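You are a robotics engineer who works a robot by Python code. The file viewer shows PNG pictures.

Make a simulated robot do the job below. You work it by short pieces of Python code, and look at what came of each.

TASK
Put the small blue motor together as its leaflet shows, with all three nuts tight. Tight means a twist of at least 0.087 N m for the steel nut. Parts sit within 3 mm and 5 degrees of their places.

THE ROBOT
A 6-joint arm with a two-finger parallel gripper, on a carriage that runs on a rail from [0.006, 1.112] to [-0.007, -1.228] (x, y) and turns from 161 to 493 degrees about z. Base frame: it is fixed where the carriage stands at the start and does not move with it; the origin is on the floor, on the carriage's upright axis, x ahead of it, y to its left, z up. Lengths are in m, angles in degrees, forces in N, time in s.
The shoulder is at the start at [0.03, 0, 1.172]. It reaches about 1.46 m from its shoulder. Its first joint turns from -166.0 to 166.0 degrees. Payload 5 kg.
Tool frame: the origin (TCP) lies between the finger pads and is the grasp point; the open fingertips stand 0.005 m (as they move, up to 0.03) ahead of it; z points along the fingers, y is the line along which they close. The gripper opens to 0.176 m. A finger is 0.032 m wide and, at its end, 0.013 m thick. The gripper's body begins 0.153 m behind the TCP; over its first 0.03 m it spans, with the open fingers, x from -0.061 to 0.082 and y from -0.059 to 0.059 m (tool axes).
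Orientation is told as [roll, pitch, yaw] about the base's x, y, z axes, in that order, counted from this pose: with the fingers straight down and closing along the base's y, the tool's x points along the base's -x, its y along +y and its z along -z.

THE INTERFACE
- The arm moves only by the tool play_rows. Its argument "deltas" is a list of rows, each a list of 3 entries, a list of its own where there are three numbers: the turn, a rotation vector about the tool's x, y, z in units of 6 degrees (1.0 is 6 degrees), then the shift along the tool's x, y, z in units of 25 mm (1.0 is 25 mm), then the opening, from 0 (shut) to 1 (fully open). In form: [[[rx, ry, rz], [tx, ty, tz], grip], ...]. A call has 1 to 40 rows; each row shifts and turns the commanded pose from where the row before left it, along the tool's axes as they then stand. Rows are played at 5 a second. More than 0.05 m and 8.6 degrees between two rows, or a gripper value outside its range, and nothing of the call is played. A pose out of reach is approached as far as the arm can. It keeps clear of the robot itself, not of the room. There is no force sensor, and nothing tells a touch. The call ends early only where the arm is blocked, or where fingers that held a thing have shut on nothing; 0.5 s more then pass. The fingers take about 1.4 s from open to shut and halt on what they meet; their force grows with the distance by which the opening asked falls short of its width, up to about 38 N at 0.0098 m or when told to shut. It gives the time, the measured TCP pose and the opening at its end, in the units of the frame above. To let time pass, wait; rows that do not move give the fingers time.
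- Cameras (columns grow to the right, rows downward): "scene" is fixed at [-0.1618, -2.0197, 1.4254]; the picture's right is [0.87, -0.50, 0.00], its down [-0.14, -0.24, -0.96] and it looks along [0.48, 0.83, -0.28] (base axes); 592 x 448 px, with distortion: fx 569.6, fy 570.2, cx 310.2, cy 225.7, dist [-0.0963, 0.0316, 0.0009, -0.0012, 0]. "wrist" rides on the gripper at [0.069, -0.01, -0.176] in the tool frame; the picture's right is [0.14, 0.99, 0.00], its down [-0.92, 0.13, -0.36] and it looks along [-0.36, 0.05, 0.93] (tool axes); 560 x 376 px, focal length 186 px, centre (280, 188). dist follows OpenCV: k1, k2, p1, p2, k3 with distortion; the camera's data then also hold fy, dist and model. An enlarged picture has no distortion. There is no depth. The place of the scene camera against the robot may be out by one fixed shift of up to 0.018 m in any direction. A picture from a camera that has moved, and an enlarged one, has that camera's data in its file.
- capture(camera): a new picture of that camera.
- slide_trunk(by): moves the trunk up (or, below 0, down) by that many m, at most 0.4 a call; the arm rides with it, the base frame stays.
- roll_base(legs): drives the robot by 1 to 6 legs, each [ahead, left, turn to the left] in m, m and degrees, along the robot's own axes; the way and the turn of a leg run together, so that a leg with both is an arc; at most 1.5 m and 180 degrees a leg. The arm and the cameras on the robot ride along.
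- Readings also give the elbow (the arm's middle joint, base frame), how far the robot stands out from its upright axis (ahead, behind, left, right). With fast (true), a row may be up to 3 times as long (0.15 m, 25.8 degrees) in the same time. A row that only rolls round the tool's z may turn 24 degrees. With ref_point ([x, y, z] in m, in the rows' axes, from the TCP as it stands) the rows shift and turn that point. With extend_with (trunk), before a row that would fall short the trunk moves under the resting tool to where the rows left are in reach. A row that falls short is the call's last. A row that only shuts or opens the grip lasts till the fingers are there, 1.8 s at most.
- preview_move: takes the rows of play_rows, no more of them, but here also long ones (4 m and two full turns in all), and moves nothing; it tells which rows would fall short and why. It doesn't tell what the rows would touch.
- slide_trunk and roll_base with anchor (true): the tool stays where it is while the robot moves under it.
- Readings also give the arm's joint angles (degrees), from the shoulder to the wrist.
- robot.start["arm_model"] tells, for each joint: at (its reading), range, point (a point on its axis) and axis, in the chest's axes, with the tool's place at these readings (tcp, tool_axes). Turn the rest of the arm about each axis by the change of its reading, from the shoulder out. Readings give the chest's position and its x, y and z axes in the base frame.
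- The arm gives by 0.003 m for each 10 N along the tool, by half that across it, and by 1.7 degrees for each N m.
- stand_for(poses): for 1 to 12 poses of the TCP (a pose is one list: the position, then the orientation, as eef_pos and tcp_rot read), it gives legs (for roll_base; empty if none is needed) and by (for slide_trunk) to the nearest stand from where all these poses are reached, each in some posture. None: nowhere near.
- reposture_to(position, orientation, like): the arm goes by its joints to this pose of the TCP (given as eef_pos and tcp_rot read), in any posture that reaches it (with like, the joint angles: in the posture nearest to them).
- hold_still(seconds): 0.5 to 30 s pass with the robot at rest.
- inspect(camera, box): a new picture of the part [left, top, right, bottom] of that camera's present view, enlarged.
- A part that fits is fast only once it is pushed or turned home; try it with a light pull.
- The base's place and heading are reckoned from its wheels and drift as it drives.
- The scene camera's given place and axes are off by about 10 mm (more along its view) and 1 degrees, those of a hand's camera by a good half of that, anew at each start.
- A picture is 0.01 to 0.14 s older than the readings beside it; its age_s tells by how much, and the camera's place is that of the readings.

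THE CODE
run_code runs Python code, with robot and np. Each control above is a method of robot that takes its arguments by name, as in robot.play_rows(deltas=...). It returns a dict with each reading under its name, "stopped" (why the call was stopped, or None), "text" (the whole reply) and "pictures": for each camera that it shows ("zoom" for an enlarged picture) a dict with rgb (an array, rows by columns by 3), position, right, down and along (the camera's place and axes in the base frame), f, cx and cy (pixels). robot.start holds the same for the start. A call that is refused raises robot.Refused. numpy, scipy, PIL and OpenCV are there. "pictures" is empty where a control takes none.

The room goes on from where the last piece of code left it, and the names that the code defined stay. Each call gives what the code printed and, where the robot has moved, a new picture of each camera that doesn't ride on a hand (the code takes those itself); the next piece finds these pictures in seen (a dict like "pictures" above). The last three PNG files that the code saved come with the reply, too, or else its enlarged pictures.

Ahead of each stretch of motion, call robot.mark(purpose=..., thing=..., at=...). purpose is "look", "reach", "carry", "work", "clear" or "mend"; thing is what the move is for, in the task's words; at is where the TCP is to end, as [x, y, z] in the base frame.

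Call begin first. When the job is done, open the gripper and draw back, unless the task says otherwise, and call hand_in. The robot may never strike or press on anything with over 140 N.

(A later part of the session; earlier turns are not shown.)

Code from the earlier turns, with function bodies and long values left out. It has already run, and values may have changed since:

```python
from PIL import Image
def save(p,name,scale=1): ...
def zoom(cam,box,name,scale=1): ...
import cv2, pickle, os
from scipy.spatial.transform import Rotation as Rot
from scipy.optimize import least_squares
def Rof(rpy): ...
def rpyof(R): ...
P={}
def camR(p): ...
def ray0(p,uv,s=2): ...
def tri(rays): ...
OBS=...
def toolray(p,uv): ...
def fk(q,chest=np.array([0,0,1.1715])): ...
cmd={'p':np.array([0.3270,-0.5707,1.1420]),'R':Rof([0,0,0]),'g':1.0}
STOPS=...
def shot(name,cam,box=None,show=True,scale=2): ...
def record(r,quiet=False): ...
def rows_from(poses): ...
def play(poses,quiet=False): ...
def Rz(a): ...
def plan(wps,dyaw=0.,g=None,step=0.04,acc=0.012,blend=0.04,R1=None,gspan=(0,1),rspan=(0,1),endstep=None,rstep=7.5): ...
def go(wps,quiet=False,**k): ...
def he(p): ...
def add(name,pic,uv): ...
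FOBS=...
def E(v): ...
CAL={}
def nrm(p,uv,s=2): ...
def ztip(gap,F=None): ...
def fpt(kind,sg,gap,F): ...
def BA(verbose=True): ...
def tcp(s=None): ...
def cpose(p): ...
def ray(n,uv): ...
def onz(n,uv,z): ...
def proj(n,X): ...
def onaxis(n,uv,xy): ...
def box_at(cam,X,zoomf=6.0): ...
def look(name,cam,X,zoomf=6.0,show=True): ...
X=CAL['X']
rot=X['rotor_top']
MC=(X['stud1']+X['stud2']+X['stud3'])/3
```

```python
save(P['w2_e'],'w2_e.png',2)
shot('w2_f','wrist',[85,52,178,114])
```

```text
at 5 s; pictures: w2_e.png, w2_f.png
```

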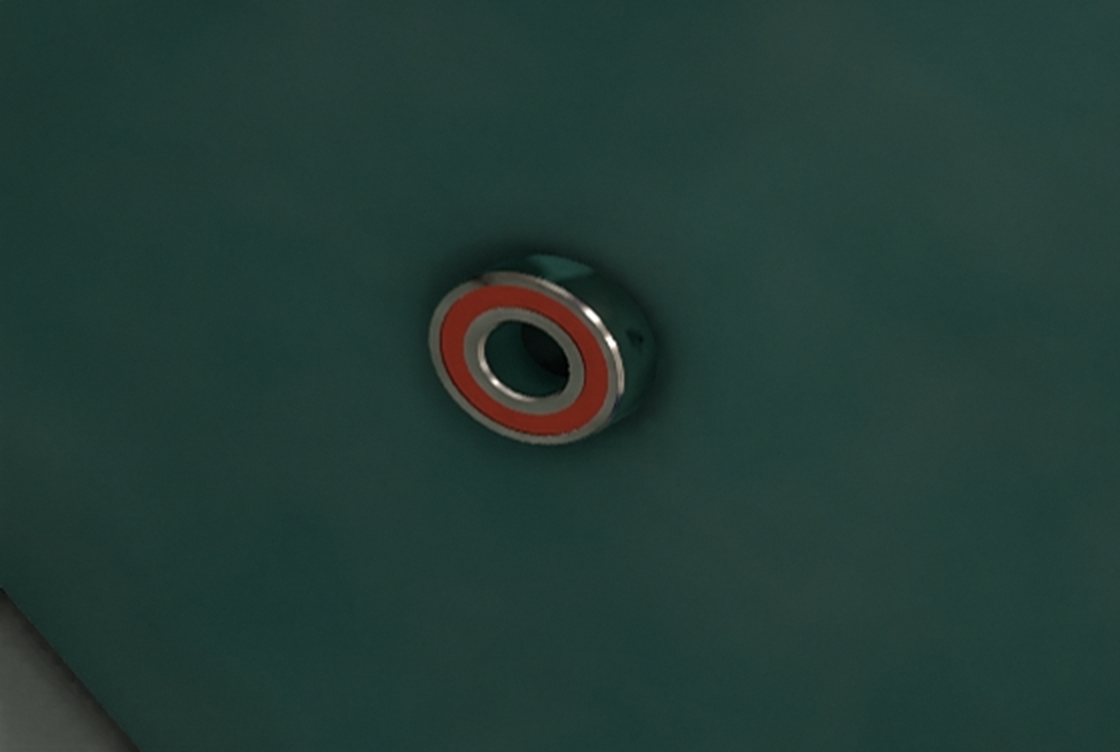

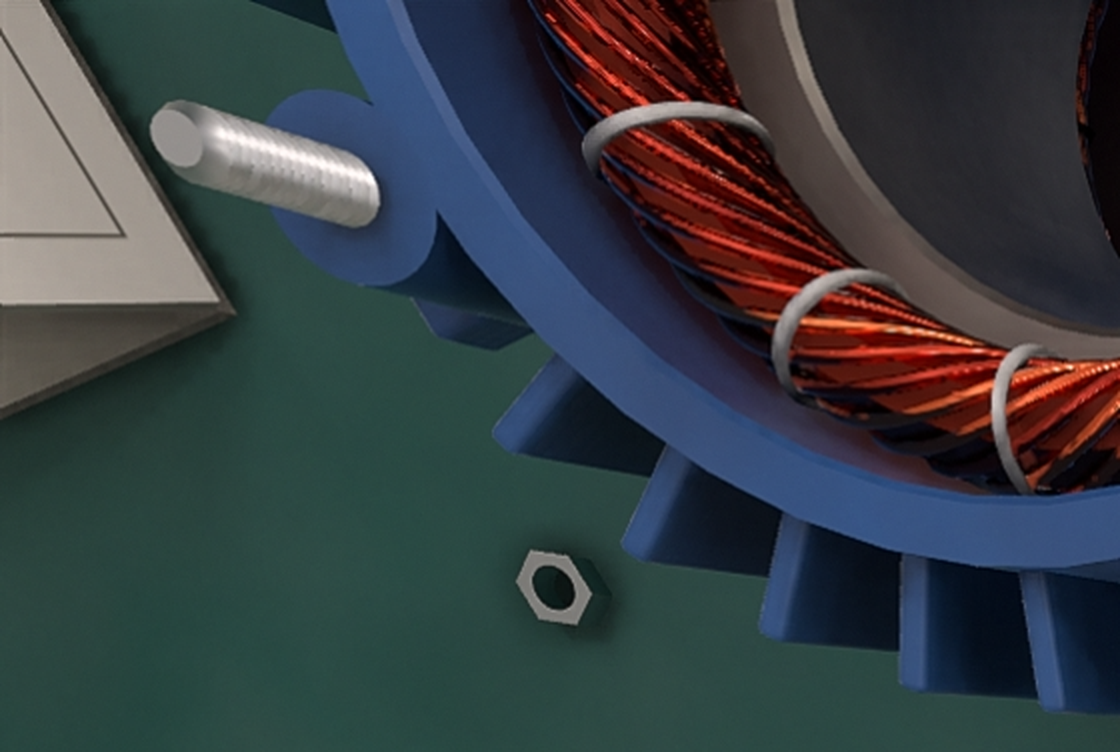

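```python
for a in [('rotor_top','w2_a',(552,331)),('nutA','w2_c',(930.5,335)),('nutB','w2_c',(997.5,129.5)),('bolt1','w2_c',(715.5,383)),('stud1','w2_c',(153,161)),('stud3','w2_f',(177,139)),
 ('nutC','w2_f',(553.5,587.5)),('nutC','s_motor',(983,620)),('bearing','w2_e',(524.5,361)),('sh_c','w2_d',(546,420)),('sh_1','w2_d',(719,189)),('sh_2','w2_d',(653,601)),('sh_3','w2_d',(262,368))]: add(*a)
FOBS+=[('w2_a','cap',-1,(148,286)),('w2_a','cap',1,(1023,405)),('w2_a','tp',-1,(394,213)),('w2_a','tp',1,(764,265)),('w2_a','tm',1,(715,525)),
('s2_fing','cap',1,(443.5,400)),('s2_fing','cap',-1,(721,400))]
FOBS=[o for o in FOBS if not(P[o[0]]['cam']=='wrist' and o[1][0]=='u')]
BA()
X=CAL['X']; MC=(X['stud1']+X['stud2']+X['stud3'])/3; print(MC,[np.linalg.norm(X['stud%d'%i]-MC) for i in (1,2,3)])
t,R=tcp(); print('rotor in tool',R.T@(X['rotor_top']-t))
```

```text
cost 32.2 scene dt [ -0.1777 -11.2908 -15.6654] dr [0.4012 0.155  0.7547]
he dt [-4.1437 -0.5081  8.267 ] +- [0.2798 0.2075 0.7221] dr [-0.4307 -0.0504 -0.2724] +- [0.0536 0.0647 0.0367]
F [0.0173 0.0175 0.0448 0.0157 0.041  0.0859 0.0275 0.0299]
stop 0 est-read [ 0.1  0.6 -0.1] est-cmd [0.  0.2 0.1] est-cam [-0.3 -0.3 -0. ] [0.03 0.01 0.03] gap 0.1761
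stop 1 est-read [ 0.3 -0.2 -0.3] est-cmd [-0.8 -1.8 -0.6] est-cam [-0.3 -0.  -0.8] [-0.07  0.13 35.06] gap 0.1078
stop 2 est-read [ 0.  -0.7  0.4] est-cmd [-0.9 -0.2  0.2] est-cam [0.1 0.8 0.9] [ 0.11  0.16 59.83] gap 0.0407
rotor_top [ 0.6224 -0.3724  0.9472] [0.4 0.4 0.8]
nutA [ 0.5621 -0.447   0.7635] [0.5 0.5 0.9]
nutB [ 0.5346 -0.4792  0.7634] [0.5 0.5 0.9]
bearing [ 0.9489 -0.4059  0.7689] [1.  0.6 1.1]
bolt1 [ 0.6106 -0.4556  0.7714] [0.5 0.5 0.9]
bolt2 [ 0.6099 -0.6273  0.7713] [0.5 0.6 0.9]
bolt3 [ 0.762  -0.6286  0.7714] [0.8 0.7 0.9]
stud1 [ 0.6578 -0.4917  0.9429] [0.4 0.4 0.8]
stud2 [ 0.6574 -0.5921  0.9428] [0.5 0.5 0.8]
stud3 [ 0.7445 -0.5422  0.9429] [0.6 0.5 0.8]
fan [ 0.6465 -0.779   0.7929] [0.6 0.7 0.9]
cowl [ 0.9138 -0.1334  0.8375] [1.2 1.2 1.3]
sh_c [ 0.6845 -0.1775  0.7821] [0.7 0.9 1.3]
sh_1 [ 0.6354 -0.2083  0.7723] [0.6 0.7 1.1]
sh_2 [ 0.6823 -0.1196  0.7722] [0.7 0.9 1.2]
sh_3 [ 0.7356 -0.2046  0.7722] [0.7 0.8 1.2]
wood [ 0.7372 -0.3423  0.8109] [1.2 0.8 1.9]
nutC [ 0.8517 -0.5632  0.7631] [0.8 0.6 1. ]
[(('tm', -1, 'w0_fl'), array([ 0.6, -3.6])), (('tm', 1, 'w0_fr'), array([-3.5, -1.8])), (('tm', 1, 'w1_b'), array([-1.1, -3.7]))]
[ 0.6866 -0.542   0.9429] [np.float64(0.05794972648447173), np.float64(0.05797337956788144), np.float64(0.0579040334219056)]
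rotor in tool [ 0.0004 -0.001   0.045 ]
at 5 s; pictures: none, as the robot has not moved
```

```python
def grip(gs,quiet=False):
    gs=np.atleast_1d(gs); return play([(cmd['p'].copy(),cmd['R'].copy(),float(g)) for g in gs],quiet)
G=lambda mm: mm/176.
print(ztip(0.015),ztip(0.03))
robot.mark(purpose='reach',thing='rotor',at=[0.6224,-0.3724,0.932])
ps=plan([[0.6231,-0.3720,0.9325]],g=G(30),acc=0.006)
ps+=[(ps[-1][0],ps[-1][1],G(x)) for x in (24,19,14,8,0)]
r=play(ps)
look('w3_a','wrist',[0.622,-0.3725,0.92],4)
look('s3','scene',[0.622,-0.3725,0.875],5.5)
```

```text
0.027560312517840378 0.029003899115516617
stop 3 t 7.5 pos [ 0.6233 -0.3714  0.9337] rot [ 0.1  0.2 60. ] gap 0.0148 | meas-cmd mm [0.2 0.6 1.2] cmd rot [ 0.  0. 60.] q7 -91.9 chest z 1.1715
at 8 s; pictures: scene, w3_a.png, s3.png
```

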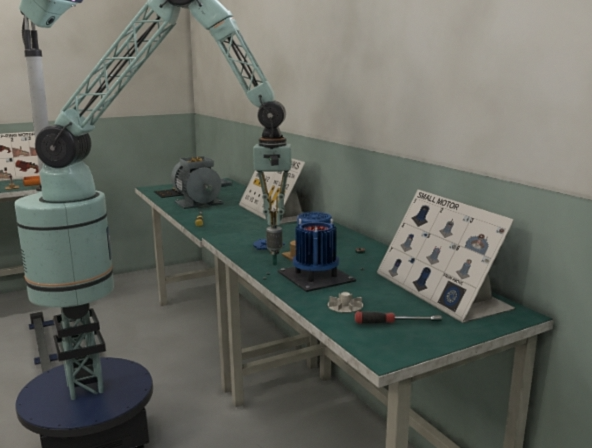

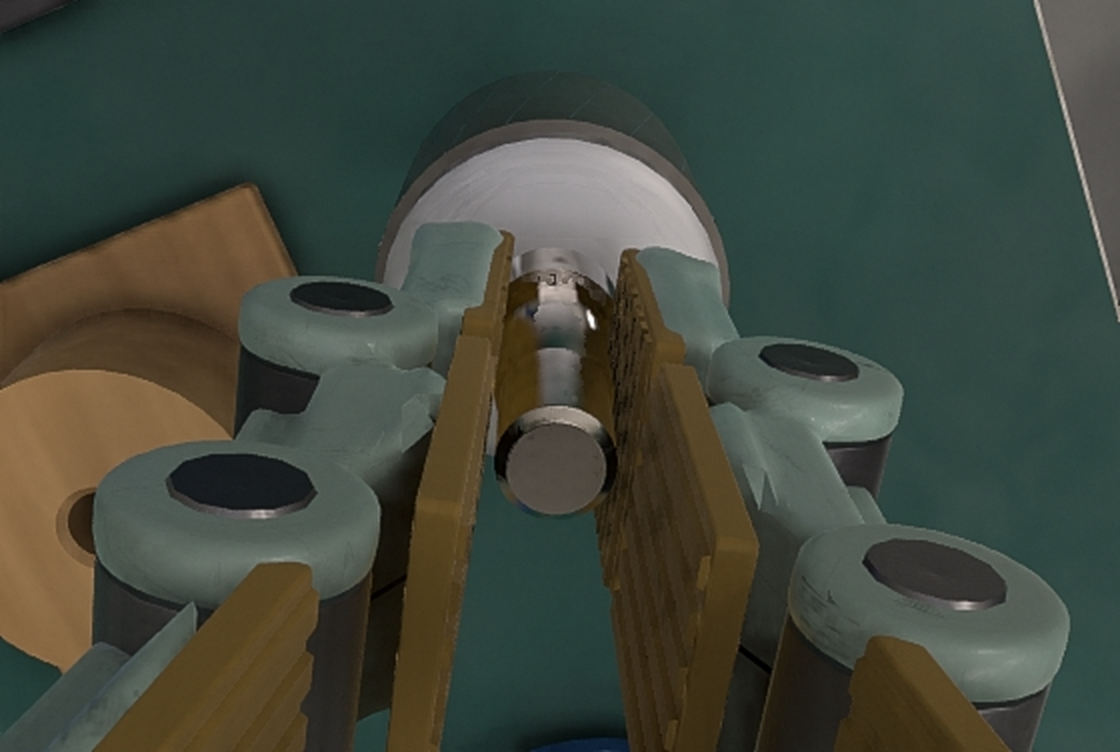

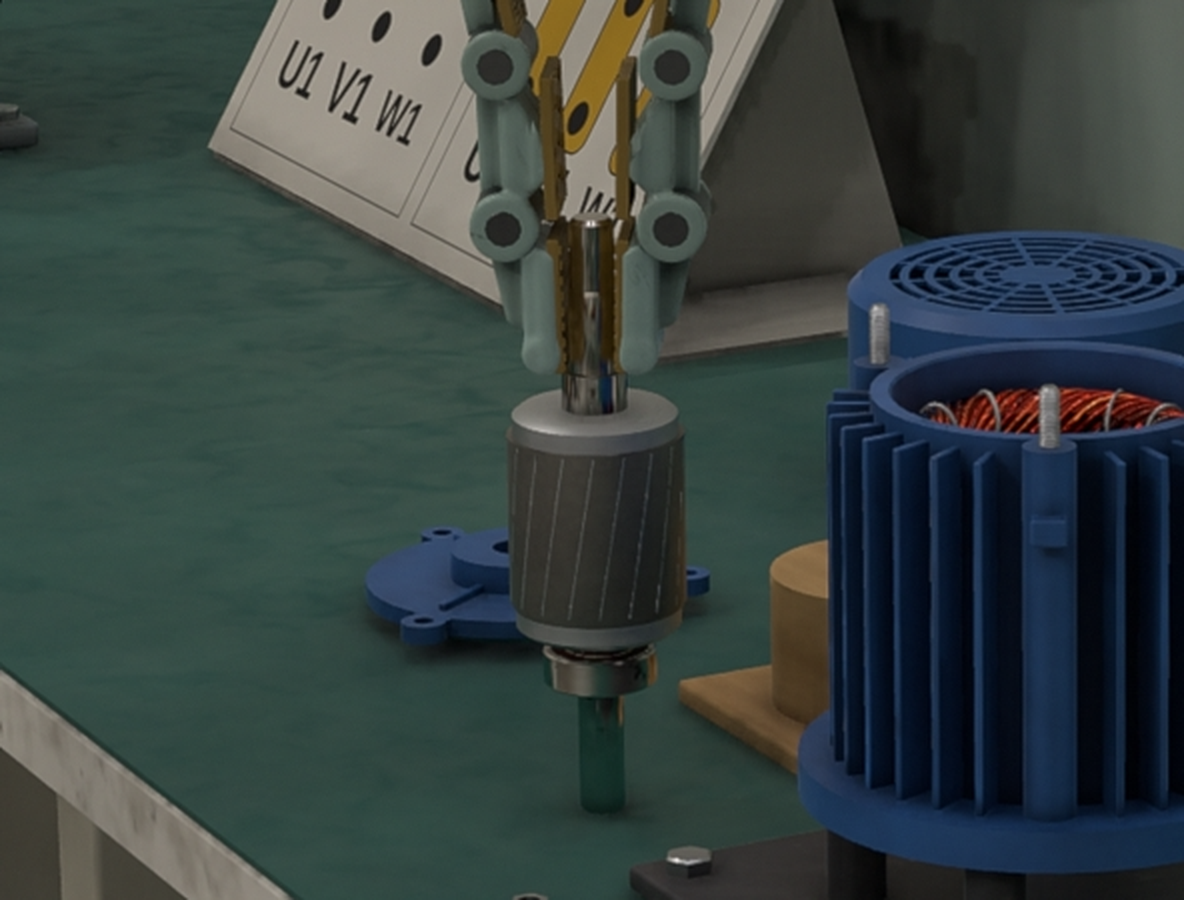

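```python
shot('w3_b','wrist',[185,40,335,140],show=False)
robot.mark(purpose='carry',thing='rotor',at=[0.6866,-0.542,0.96])
r=go([[0.6231,-0.3720,1.145],[0.6866,-0.542,1.145],[0.6866,-0.542,1.122]],blend=[0.06,0.02],step=0.03,acc=0.006)
look('s4','scene',[0.6866,-0.542,1.03],5.2)
look('w4_a','wrist',[0.6866,-0.542,0.98],2.5)
```

```text
stop 4 t 11.6 pos [ 0.6868 -0.5416  1.1221] rot [ 0.2  0.1 60. ] gap 0.0148 | meas-cmd mm [0.2 0.4 0.1] cmd rot [ 0.  0. 60.] q7 -99.5 chest z 1.1715
at 12 s; pictures: scene, s4.png, w4_a.png
```

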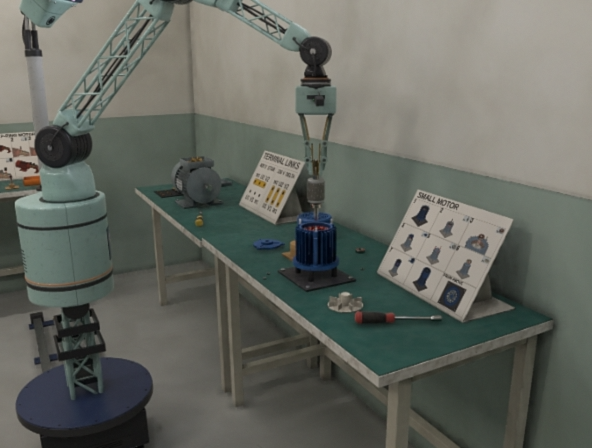

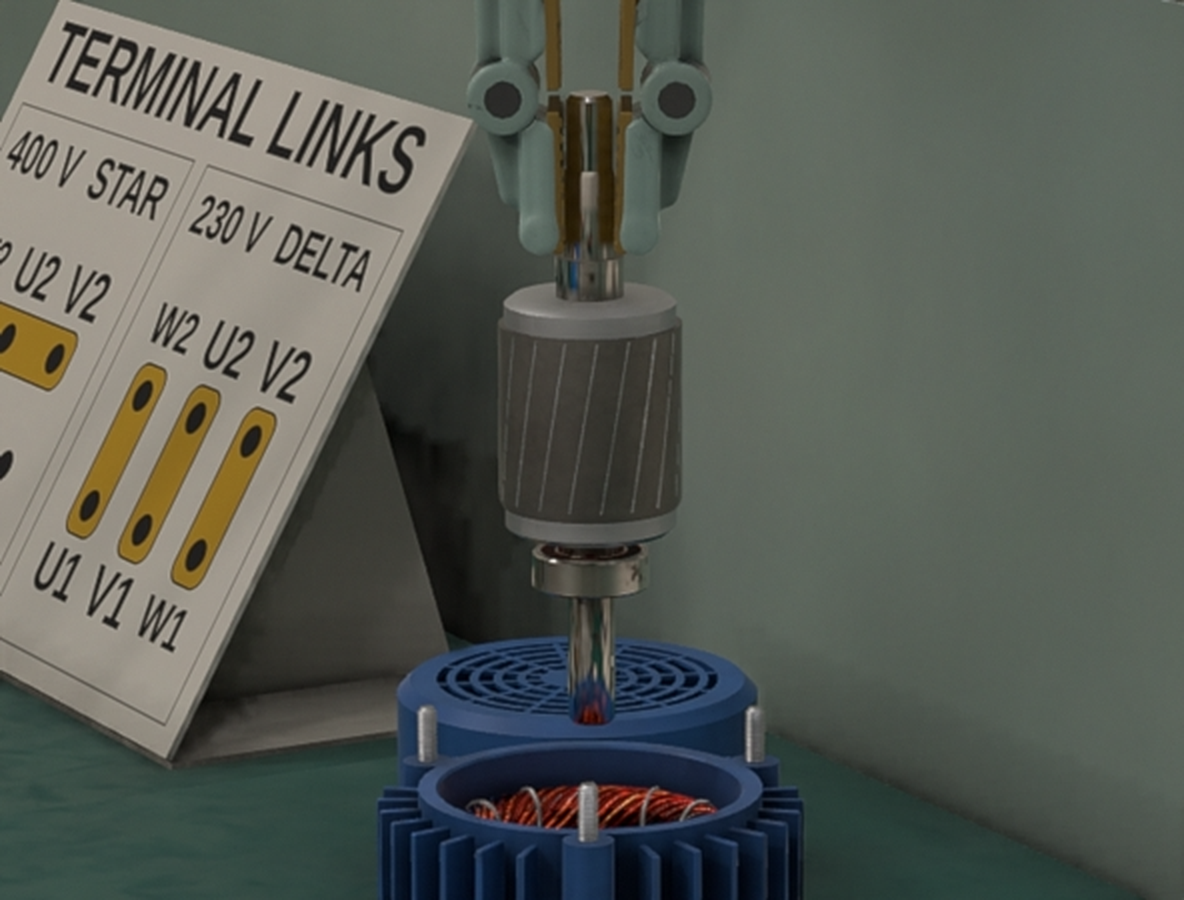

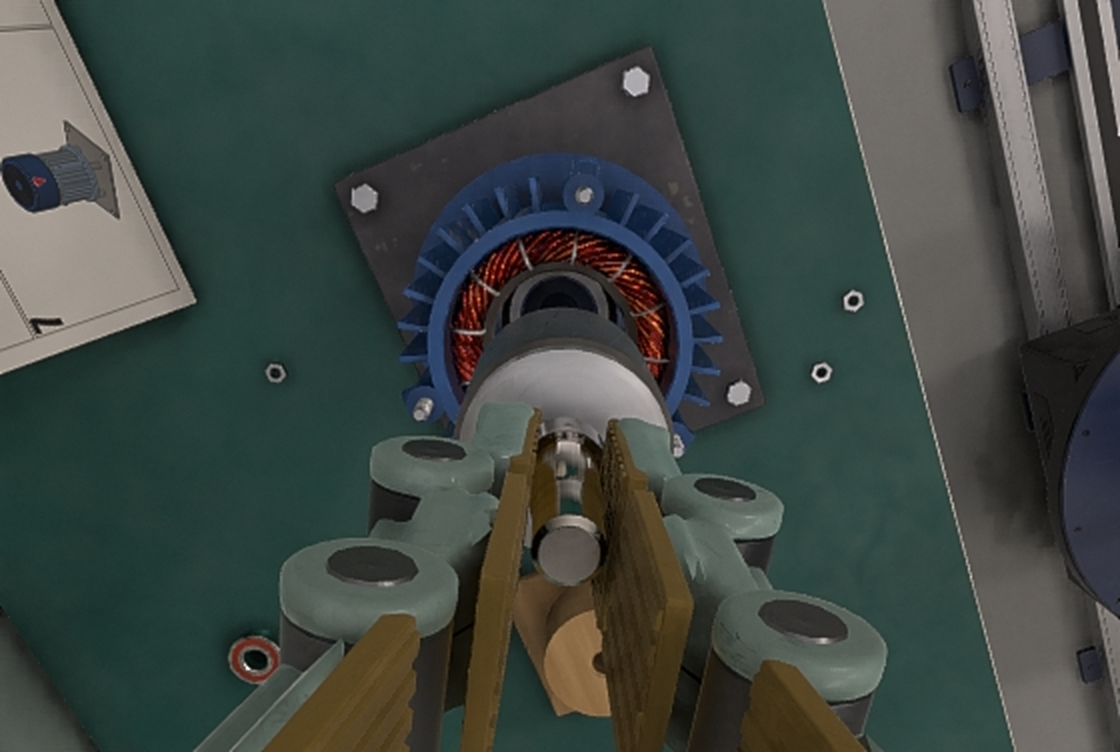

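```python
from scipy import ndimage as ndi
def samp(n,Xs,sig=0.6):
    im=np.asarray(P[n]['rgb']).astype(float)
    if sig: im=ndi.gaussian_filter(im,(sig,sig,0))
    uv=np.atleast_2d(proj(n,Xs.reshape(-1,3)))/2-0.5
    return np.stack([ndi.map_coordinates(im[...,c],[uv[:,1],uv[:,0]],order=1,cval=np.nan) for c in range(3)],-1).reshape(Xs.shape[:-1]+(3,))
def fitc(n,c,r,w=0.001,angs=None,fixr=False,sign=0,hexa=None,it=3,draw=None):
    """fit a level circle (or hexagon, r across flats/2, hexa= flat normal angle) at height c[2]"""
    c=np.array(c,float); th=np.radians(np.arange(0,360,4.) if angs is None else np.array(angs,float))
    def shape(t,r,a): return r*np.ones_like(t) if hexa is None else r/np.cos((t-a+np.pi/6)%(np.pi/3)-np.pi/6)
    a=np.radians(hexa or 0)
    for k in range(it):
        ww=w if k==0 else w*0.6
        o=np.linspace(-ww,ww,61); rr=shape(th,r,a)[:,None]+o[None]
        Xs=np.stack([c[0]+rr*np.cos(th)[:,None],c[1]+rr*np.sin(th)[:,None],np.full(rr.shape,c[2])],-1)
        v=samp(n,Xs); gr=ndi.gaussian_filter1d(v,2,axis=1,order=1,mode='nearest')
        gr=np.linalg.norm(gr,axis=2) if sign==0 else sign*gr.sum(2)
        ok=np.isfinite(gr).all(1); gr=np.nan_to_num(gr); j=gr.argmax(1); ok&=(j>1)&(j<59)
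        pts=Xs[np.arange(len(th)),j][ok]
        def f(x):
            d=pts[:,:2]-x[:2]; return np.r_[np.linalg.norm(d,axis=1)-shape(np.arctan2(d[:,1],d[:,0]),r if fixr else x[2],x[3]),1e-6*(x[3]-a),1e-4*(x[2]-r)]
        s=least_squares(f,[c[0],c[1],r,a],loss='cauchy',f_scale=0.0001,x_scale=[1e-3,1e-3,1e-3,0.1],gtol=1e-14,ftol=1e-12); c[:2]=s.x[:2]; a=s.x[3]
        if not fixr: r=s.x[2]
    if draw is not None:
        t=np.radians(np.arange(0,360,3.)); rr=shape(t,r,a)
        for u in proj(n,np.stack([c[0]+rr*np.cos(t),c[1]+rr*np.sin(t),0*t+c[2]],1)): cv2.circle(draw,(int(u[0]),int(u[1])),1,(0,255,0),-1)
    return c,round(float(r),5),round(float(np.median(np.abs(s.fun))*1e3),3),round(float(np.degrees(a)),1)
def canvas(n): return cv2.resize(np.asarray(P[n]['rgb']).astype(np.uint8),None,fx=2,fy=2,interpolation=cv2.INTER_CUBIC)
def circ(im,n,c,r,col=(255,255,0)):
    t=np.radians(np.arange(0,360,4.))
    for u in proj(n,np.stack([c[0]+r*np.cos(t),c[1]+r*np.sin(t),0*t+c[2]],1)): cv2.circle(im,(int(u[0]),int(u[1])),1,col,-1)
def fithex(n,c,r,draw=None,w=0.002):
    c0=fitc(n,c,r*1.05,w=w,sign=-1)[0]
    best=min([fitc(n,c0,r,w=0.001,sign=-1,hexa=a+1e-3) for a in (0,20,40)],key=lambda z:z[2])
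    return fitc(n,best[0],best[1],w=0.0008,sign=-1,hexa=best[3]%60+1e-3,draw=draw)
look('w4_b','wrist',[0.675,-0.56,0.94],5,show=False)
look('w4_c','wrist',[0.575,-0.46,0.765],6,show=False)
look('w4_d','wrist',[0.81,-0.59,0.765],6,show=False)
look('w4_e','wrist',[0.6866,-0.542,1.10],4,show=False)
X=CAL['X']
for n,ks in [('w4_c',['nutA','nutB','bolt1']),('w4_d',['nutC','bolt3']),('w2_c',['nutA','nutB','bolt1']),('w1_a',['nutA','nutB','bolt1','bolt2']),('w2_f',['nutC']),('w4_a',['bolt2'])]:
    im=canvas(n)
    for k in ks:
        f=fithex(n,X[k],0.005 if 'nut' in k else 0.0062,draw=im); print(n,k,f,proj(n,f[0]),[o for o in OBS[k] if o[0]==n]); add(k,n,proj(n,f[0]))
    if n=='w4_c': Image.fromarray(im).save('a.png')
save(P['w4_b'],'b.png',2);save(P['w4_e'],'c.png',2)
```

```text
w4_c nutA (array([ 0.5621, -0.4465,  0.7635]), 0.00513, 0.062, 24.4) [626.4012 403.8035] []
w4_c nutB (array([ 0.5345, -0.4787,  0.7634]), 0.0051, 0.066, 51.9) [702.3149 232.5216] []
w4_c bolt1 (array([ 0.6105, -0.4551,  0.7714]), 0.00608, 0.151, 27.5) [429.4729 452.6689] []
w4_d nutC (array([ 0.8521, -0.5627,  0.7631]), 0.00508, 0.074, 0.3) [457.219  548.6309] []
w4_d bolt3 (array([ 0.7618, -0.628 ,  0.7714]), 0.00619, 0.087, 29.2) [670.1565 128.7582] []
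w2_c nutA (array([ 0.5622, -0.447 ,  0.7635]), 0.00509, 0.061, 24.3) [930.5457 335.0237] [('w2_c', (930.5, 335))]
w2_c nutB (array([ 0.5346, -0.479 ,  0.7634]), 0.0051, 0.052, 51.3) [997.9752 130.2896] [('w2_c', (997.5, 129.5))]
w2_c bolt1 (array([ 0.6105, -0.4554,  0.7714]), 0.00608, 0.131, 30.9) [716.267  383.0658] [('w2_c', (715.5, 383))]
w1_a nutA (array([ 0.5622, -0.4471,  0.7635]), 0.0051, 0.066, 24.8) [856.2206 499.4027] [('w1_a', (856, 499))]
w1_a nutB (array([ 0.5346, -0.4792,  0.7634]), 0.0051, 0.064, 51.8) [837.1311 328.0283] [('w1_a', (837, 328))]
w1_a bolt1 (array([ 0.6106, -0.4555,  0.7714]), 0.00623, 0.187, 31.9) [705.7813 618.9999] [('w1_a', (705, 619))]
w1_a bolt2 (array([ 0.6097, -0.627 ,  0.7713]), 0.00614, 0.154, 29.9) [164.9106 122.8865] [('w1_a', (163, 123))]
w2_f nutC (array([ 0.8516, -0.5632,  0.7631]), 0.00507, 0.046, 59.8) [553.8668 587.8076] [('w2_f', (553.5, 587.5))]
w4_a bolt2 (array([ 0.6098, -0.6269,  0.7713]), 0.00594, 0.201, 35.1) [636.307   81.7441] []
at 12 s; pictures: a.png, b.png, c.png
```

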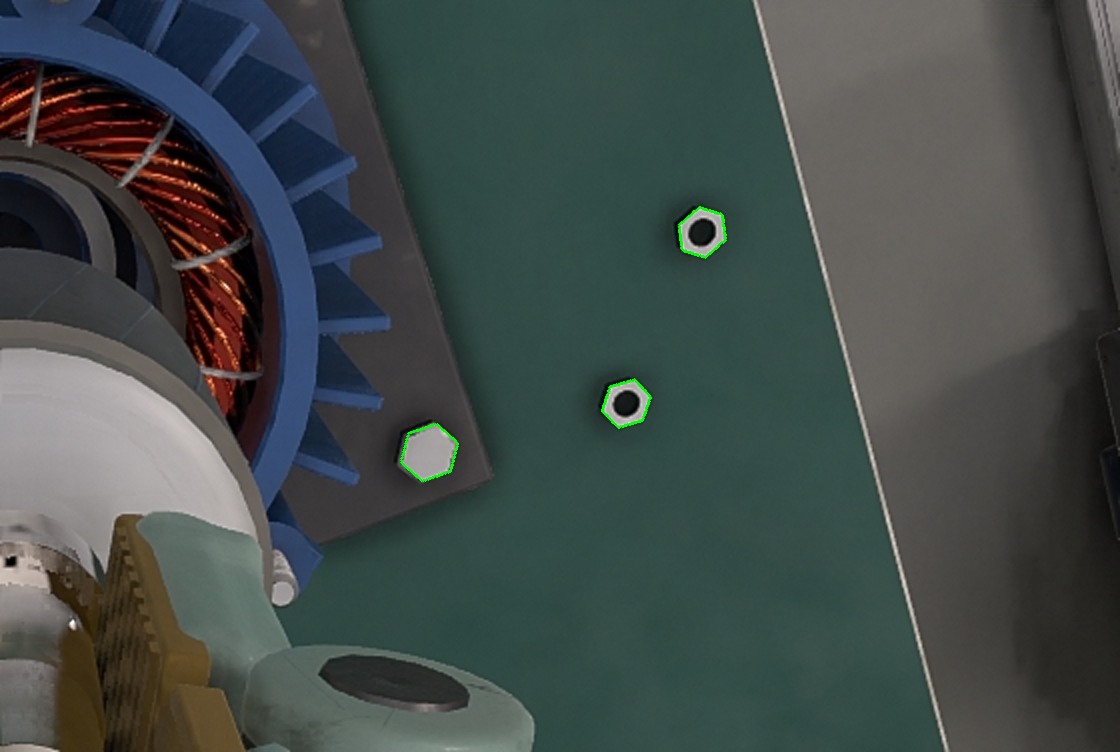

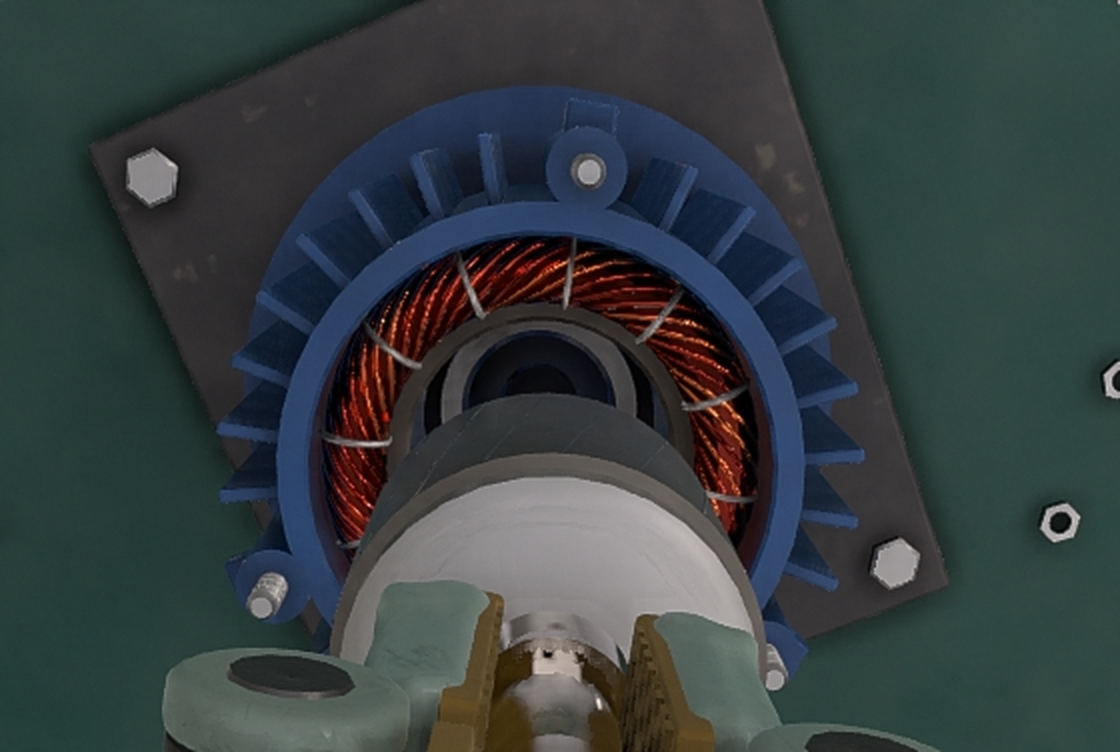

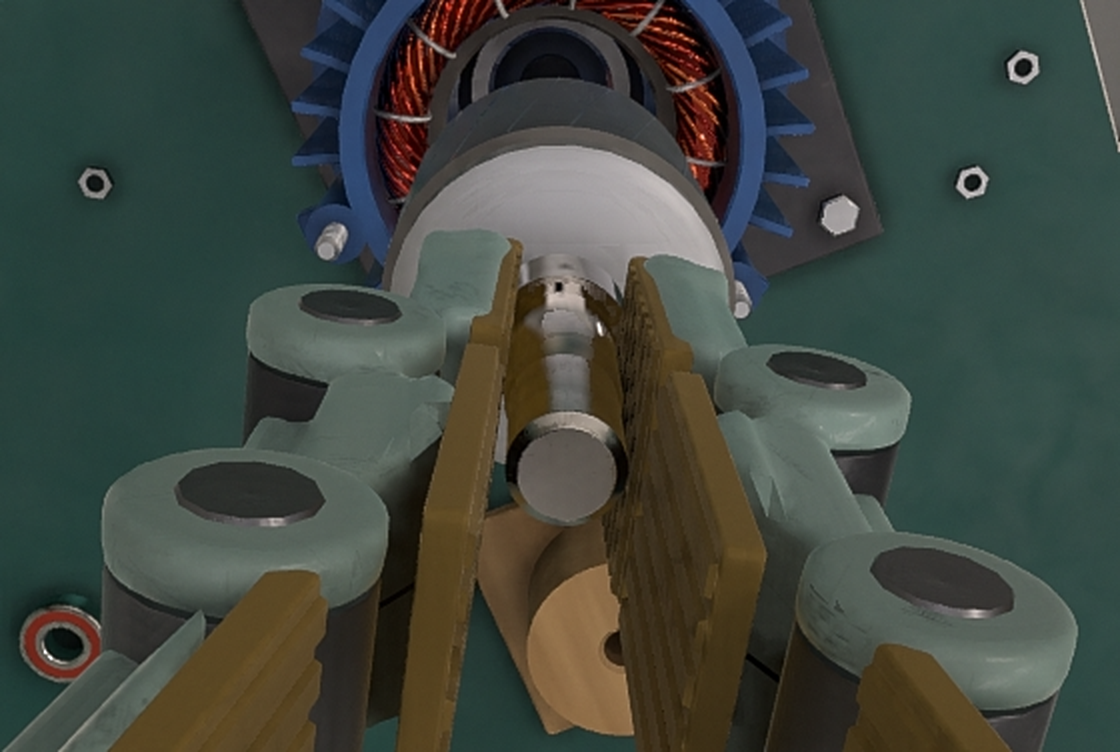

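```python
for a in [('stud2','w4_b',(589,171)),('stud3','w4_b',(261,607)),('stud1','w4_b',(775,679))]: add(*a)
f=fitc('w4_a',X['bearing'],0.0147,w=0.0015); print(f); add('bearing','w4_a',proj('w4_a',f[0]))
FOBS+=[('w4_e','cap',-1,(351,305)),('w4_e','cap',1,(817,368)),('s4','cap',1,(503,100)),('s4','cap',-1,(676.5,100))]
BA()
X=CAL['X']; MC=(X['stud1']+X['stud2']+X['stud3'])/3; print('MC',MC)
print('rim',fitc('w4_b',[*MC[:2],0.9263],0.052,angs=np.arange(140,345,3)))
top=tri([ray('w4_e',(566,474)),ray('s4',(589,94))]);print('top',top)
zt=top[0][2]
for n,z in [('w2_a',X['rotor_top'][2]),('w4_e',zt)]:
    c=X['rotor_top'] if n=='w2_a' else top[0]
    print(n,'top',fitc(n,[c[0],c[1],z],0.0055,w=0.0005))
    print('ring',fitc(n,[c[0],c[1],z-0.0595],0.0245,w=0.0008,angs=np.arange(175,305,2) if n=='w4_e' else None))
    print('core bottom',fitc(n,[c[0],c[1],z-0.122],0.027,w=0.001,fixr=True,angs=np.arange(200,290,2)))
print('bottom lateral',onaxis('s4',(592,716),MC),onaxis('s4',(590,575),MC),onaxis('s4',(589.5,420),MC),'rim',onaxis('s4',(590.5,790),MC))
```

```text
(array([ 0.9499, -0.4069,  0.7689]), 0.01548, 0.352, 0.0)
cost 49.2 scene dt [ -0.2694  -9.3474 -15.2436] dr [0.3661 0.1045 0.7402]
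he dt [-3.8791 -0.5423  8.2901] +- [0.2633 0.1766 0.7104] dr [-0.4281 -0.1253 -0.2976] +- [0.047  0.0584 0.0351]
F [0.0174 0.0175 0.0448 0.0157 0.0409 0.0905 0.0255 0.03  ]
stop 0 est-read [ 0.2  0.8 -0. ] est-cmd [0.1 0.4 0.2] est-cam [-0.5 -0.1  0.2] [0.04 0.02 0.02] gap 0.1761
stop 1 est-read [ 0.4 -0.1 -0.2] est-cmd [-0.7 -1.7 -0.5] est-cam [-0.6 -0.  -0.5] [-0.09  0.13 35.06] gap 0.1077
stop 2 est-read [ 0.2 -0.5  0.9] est-cmd [-0.7 -0.   0.7] est-cam [-0.   0.8  1.5] [ 0.08  0.18 59.83] gap 0.0408
stop 4 est-read [-0.4 -0.9 -0.5] est-cmd [-0.2 -0.5 -0.4] est-cam [ 0.8  0.  -0.8] [ 0.19  0.05 60.04] gap 0.015
rotor_top [ 0.6226 -0.3722  0.9477] [0.3 0.4 0.8]
nutA [ 0.5625 -0.4468  0.7639] [0.4 0.4 0.9]
nutB [ 0.535  -0.4789  0.7639] [0.4 0.4 0.9]
bearing [ 0.9493 -0.4056  0.7696] [0.8 0.6 1.1]
bolt1 [ 0.6109 -0.4553  0.772 ] [0.4 0.4 0.9]
bolt2 [ 0.6102 -0.6268  0.7719] [0.4 0.5 0.9]
bolt3 [ 0.7621 -0.628   0.7721] [0.6 0.5 0.9]
stud1 [ 0.6579 -0.4915  0.9436] [0.4 0.4 0.8]
stud2 [ 0.6575 -0.5918  0.9434] [0.4 0.4 0.8]
stud3 [ 0.7446 -0.5419  0.9436] [0.4 0.4 0.8]
fan [ 0.6468 -0.7784  0.7936] [0.5 0.6 0.9]
cowl [ 0.9144 -0.1327  0.8379] [1.1 1.2 1.3]
sh_c [ 0.6847 -0.1772  0.7827] [0.6 0.9 1.3]
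sh_1 [ 0.6357 -0.2081  0.7729] [0.5 0.7 1.1]
sh_2 [ 0.6825 -0.1193  0.7728] [0.6 0.9 1.1]
sh_3 [ 0.7359 -0.2042  0.7728] [0.6 0.7 1.1]
wood [ 0.7374 -0.342   0.8116] [1.1 0.8 1.9]
nutC [ 0.8519 -0.5627  0.7639] [0.6 0.5 1. ]
[(('tm', -1, 'w0_fl'), array([ 0.8, -3.8])), (('tm', 1, 'w0_fr'), array([-3.8, -1.3]))]
MC [ 0.6867 -0.5417  0.9436]
rim (array([ 0.6868, -0.5415,  0.9263]), 0.05189, 0.042, 0.0)
top (array([ 0.6858, -0.5433,  1.1371]), [0.06, 0.06])
w2_a top (array([ 0.6225, -0.3722,  0.9477]), 0.00553, 0.05, 0.0)
ring (array([ 0.6223, -0.3727,  0.8882]), 0.0253, 0.046, 0.0)
core bottom (array([ 0.6224, -0.3723,  0.8257]), 0.027, 0.03, 0.0)
w4_e top (array([ 0.6856, -0.5431,  1.1371]), 0.0055, 0.032, 0.0)
ring (array([ 0.6857, -0.5438,  1.0776]), 0.02513, 0.036, 0.0)
core bottom (array([ 0.6861, -0.5431,  1.0151]), 0.027, 0.058, 0.0)
bottom lateral (0.0005, 0.9489) (0.0, 0.9924) (-0.0, 1.0397) rim (0.0, 0.9257)
at 12 s; pictures: none, as the robot has not moved
```

```python
def fitzr(n,uvs,c):
    s=least_squares(lambda x:[np.linalg.norm(onz(n,u,x[0])[:2]-c[:2])-x[1] for u in uvs],[0.88,0.03]); return s.x,np.abs(s.fun).max()
print('bore top',fitzr('w2_b',[(459,310),(480,218),(525,173),(590,158),(680,190),(470,390),(520,480),(590,528)],MC))
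print('chamfer',fitzr('w2_b',[(449,310),(472,211),(520,165),(590,148),(686,182),(461,395),(514,488),(585,538)],MC))
print('bore bot',fitzr('w2_b',[(626,410),(650,322),(720,283),(645,480)],MC))
print('seat',fitzr('w2_b',[(704,430),(720,385),(760,363),(725,503)],MC))
robot.mark(purpose='carry',thing='rotor',at=[0.6872,-0.5405,0.96])
r=go([[0.6872,-0.5405,1.035]],step=0.02,acc=0.005)
look('s5','scene',[0.6866,-0.542,0.97],6)
look('w5_a','wrist',[0.680,-0.552,0.95],3.5)
```

```text
bore top (array([0.8975, 0.0278]), np.float64(0.0008770549502850125))
chamfer (array([0.8971, 0.0295]), np.float64(0.001069154109962625))
bore bot (array([0.8465, 0.0258]), np.float64(0.0006517288693107456))
seat (array([1.1604, 0.1407]), np.float64(1.4393023994863086e-09))
stop 5 t 13.9 pos [ 0.6883 -0.5401  1.0344] rot [ 0.1  0.2 60. ] gap 0.0148 | meas-cmd mm [ 1.1  0.4 -0.6] cmd rot [ 0.  0. 60.] q7 -99.3 chest z 1.1715
at 14 s; pictures: scene, s5.png, w5_a.png
```

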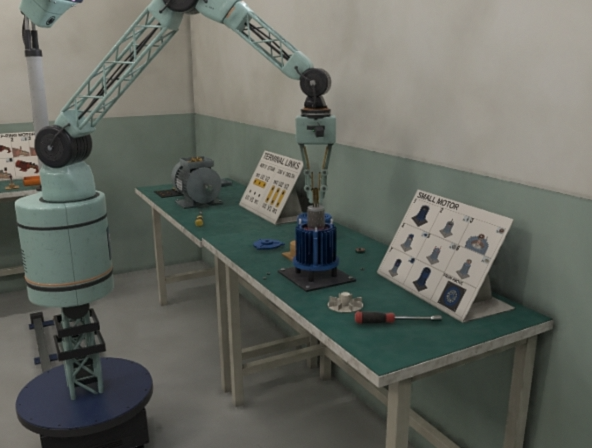

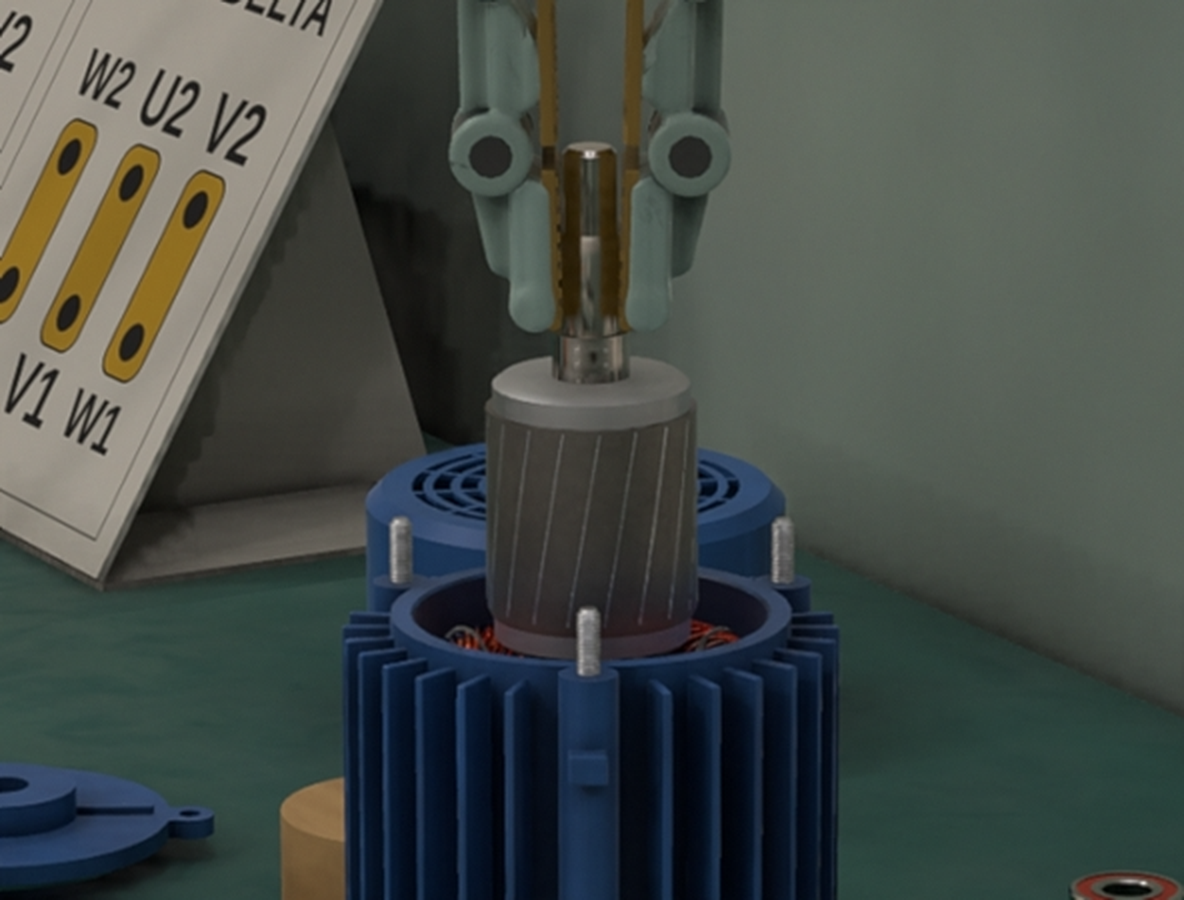

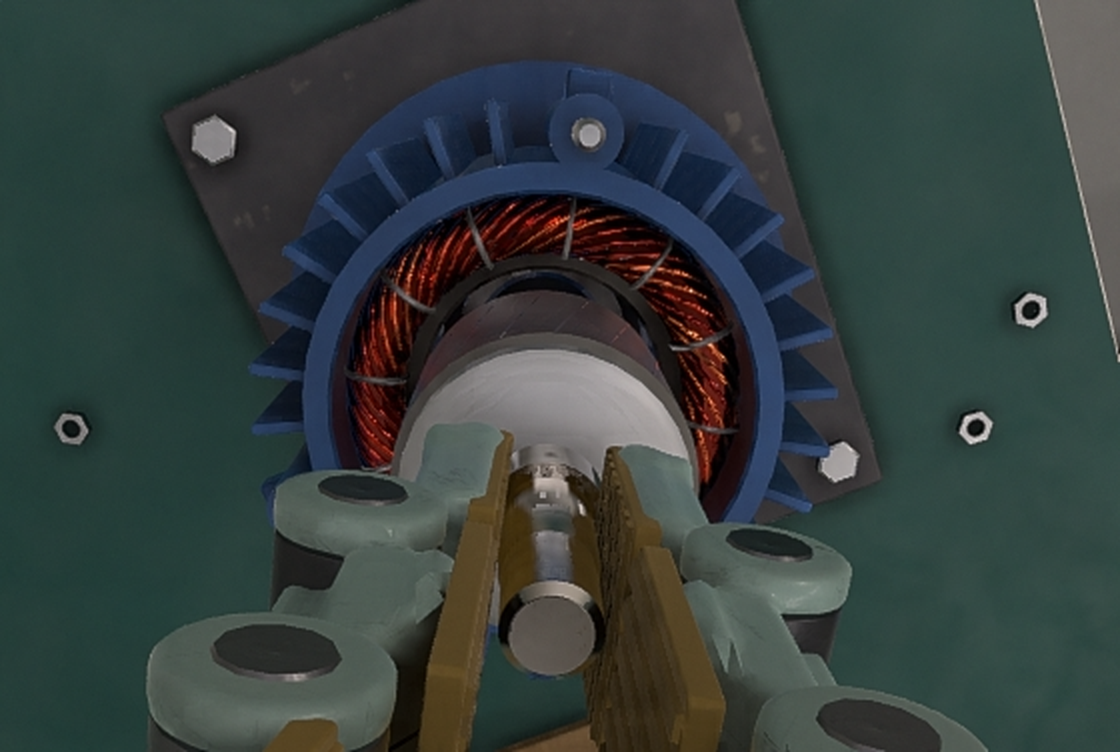

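```python
def locate(obs,caps=(),verbose=True):
    """obs: (pic,X,uv) of fixed landmarks; caps: (scene pic,sign,uv)"""
    s=P[(obs or caps)[0][0]]['stop']; CAL['T'].pop(s,None); t0,R0_=tcp(s); gap=STOPS[s]['gap']
    def f(x):
        t,R=t0+x[:3],E(x[3:6])@R0_; CAL['T'][s]=(t,R,gap+x[6])
        return np.concatenate([x[:3]/0.0006,x[3:6]/0.0009,[x[6]/0.0005]]+[(proj(n,Xw)-uv)/0.8 for n,Xw,uv in obs]+[(proj(n,t+R@fpt('cap',sg,gap+x[6],CAL['F']))-uv)/0.8 for n,sg,uv in caps])
    sol=least_squares(f,np.zeros(7),x_scale=1e-3,loss='soft_l1');f(sol.x);t,R,_=CAL['T'][s]
    if verbose: print('located',s,t,np.round(rpyof(R),2),'est-cmd',np.round((t-STOPS[s]['cp'])*1e3,1),'max res',np.abs(sol.fun[7:]).max().round(1))
    return t,R
def hexobs(n,ks):
    out=[]
    for k in ks:
        Xw=CAL['X'][k];u=proj(n,Xw)
        if not(25<u[0]<1095 and 25<u[1]<727): continue
        try: f=fithex(n,Xw,0.005 if 'nut' in k else 0.0061)
        except Exception as e: continue
        if f[2]<0.25 and abs(f[1]-(0.005 if 'nut' in k else 0.0061))<0.0004: out.append((n,Xw,proj(n,f[0])))
    return out
ALL=['nutA','nutB','nutC','bolt1','bolt2','bolt3']
RIM=np.array([0.68675,-0.5416,0.9263])
f=fitc('w5_a',RIM,0.052,angs=np.arange(150,335,3),w=0.0015)
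ob=hexobs('w5_a',ALL)+[('w5_a',X['stud2'],(589,135)),('w5_a',RIM,proj('w5_a',f[0]))];print(len(ob))
locate(ob,[('s5',1,(490.5,156)),('s5',-1,(689.5,156))])
top=tri([ray('w5_a',(550.5,635)),ray('s5',(589,147))]);print('top',top);c=top[0]
print('core bottom',fitc('w5_a',[c[0],c[1],c[2]-0.122],0.027,w=0.001,fixr=True,angs=np.arange(200,290,2)))
```

```text
7
located 5 [ 0.6874 -0.5408  1.0341] [ 0.12  0.07 59.98] est-cmd [ 0.2 -0.3 -0.9] max res 1.7
top (array([ 0.6867, -0.5416,  1.0495]), [0.07, 0.07])
core bottom (array([ 0.6872, -0.5415,  0.9275]), 0.027, 0.062, 0.0)
at 14 s; pictures: none, as the robot has not moved
```

```python
robot.mark(purpose='carry',thing='rotor',at=[0.6870,-0.5405,0.948])
r=go([[0.6870,-0.5405,0.948]],step=0.009,acc=0.003,endstep=0.001)
look('s6','scene',[0.6866,-0.542,0.875],5)
look('w6_a','wrist',[0.680,-0.552,0.93],3)
```

```text
stop 6 t 17.1 pos [ 0.6871 -0.5412  0.9518] rot [ 0.   0.1 60. ] gap 0.0148 | meas-cmd mm [ 0.1 -0.7  3.8] cmd rot [ 0.  0. 60.] q7 -99.4 chest z 1.1716
at 17 s; pictures: scene, s6.png, w6_a.png
```

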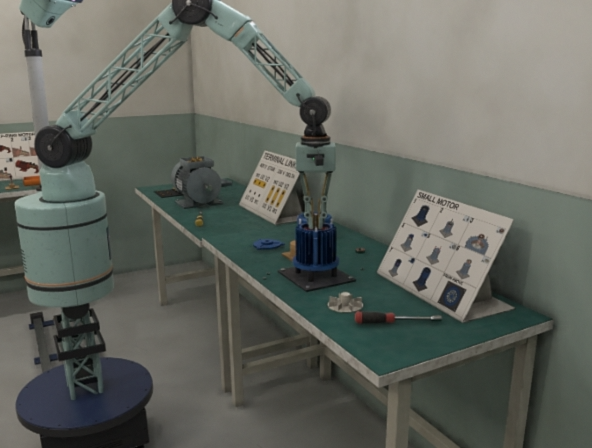

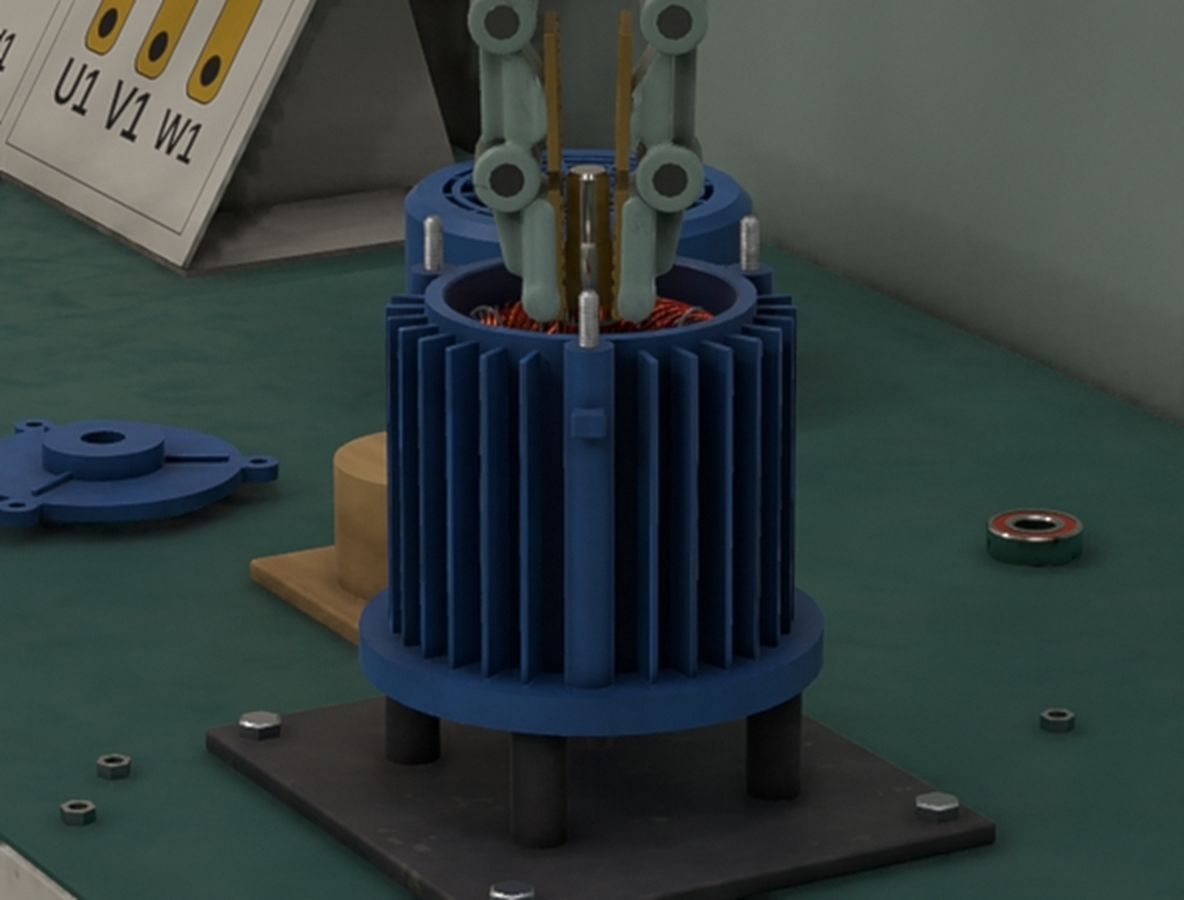

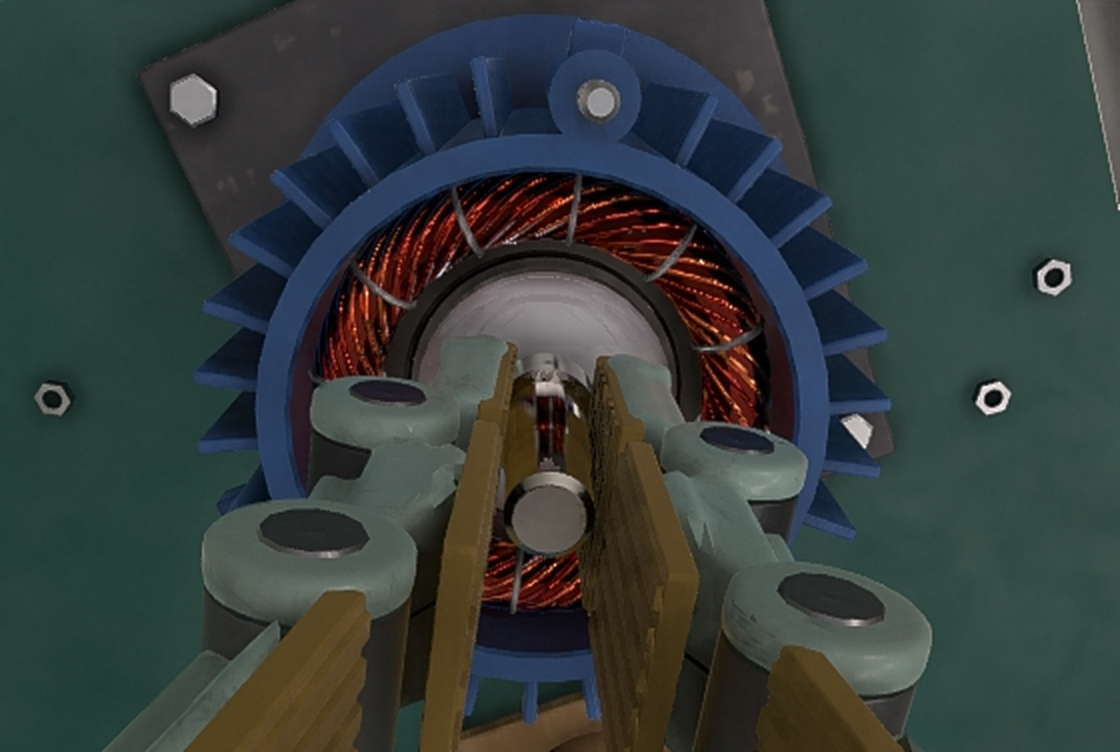

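```python
print(onaxis('s6',(587,170),RIM))
robot.mark(purpose='work',thing='rotor',at=[0.6870,-0.5405,0.950])
r=go([[0.6870,-0.5405,0.941]],step=0.003,acc=0.002)
look('s7','scene',[0.6866,-0.542,0.875],5)
```

```text
(-0.0011, 0.9667)
stop 7 t 18.1 pos [ 0.6876 -0.5417  0.9517] rot [ 0.   0.1 59.9] gap 0.0148 | meas-cmd mm [ 0.6 -1.2 10.7] cmd rot [ 0.  0. 60.] q7 -99.2 chest z 1.1717
at 18 s; pictures: scene, s7.png
```

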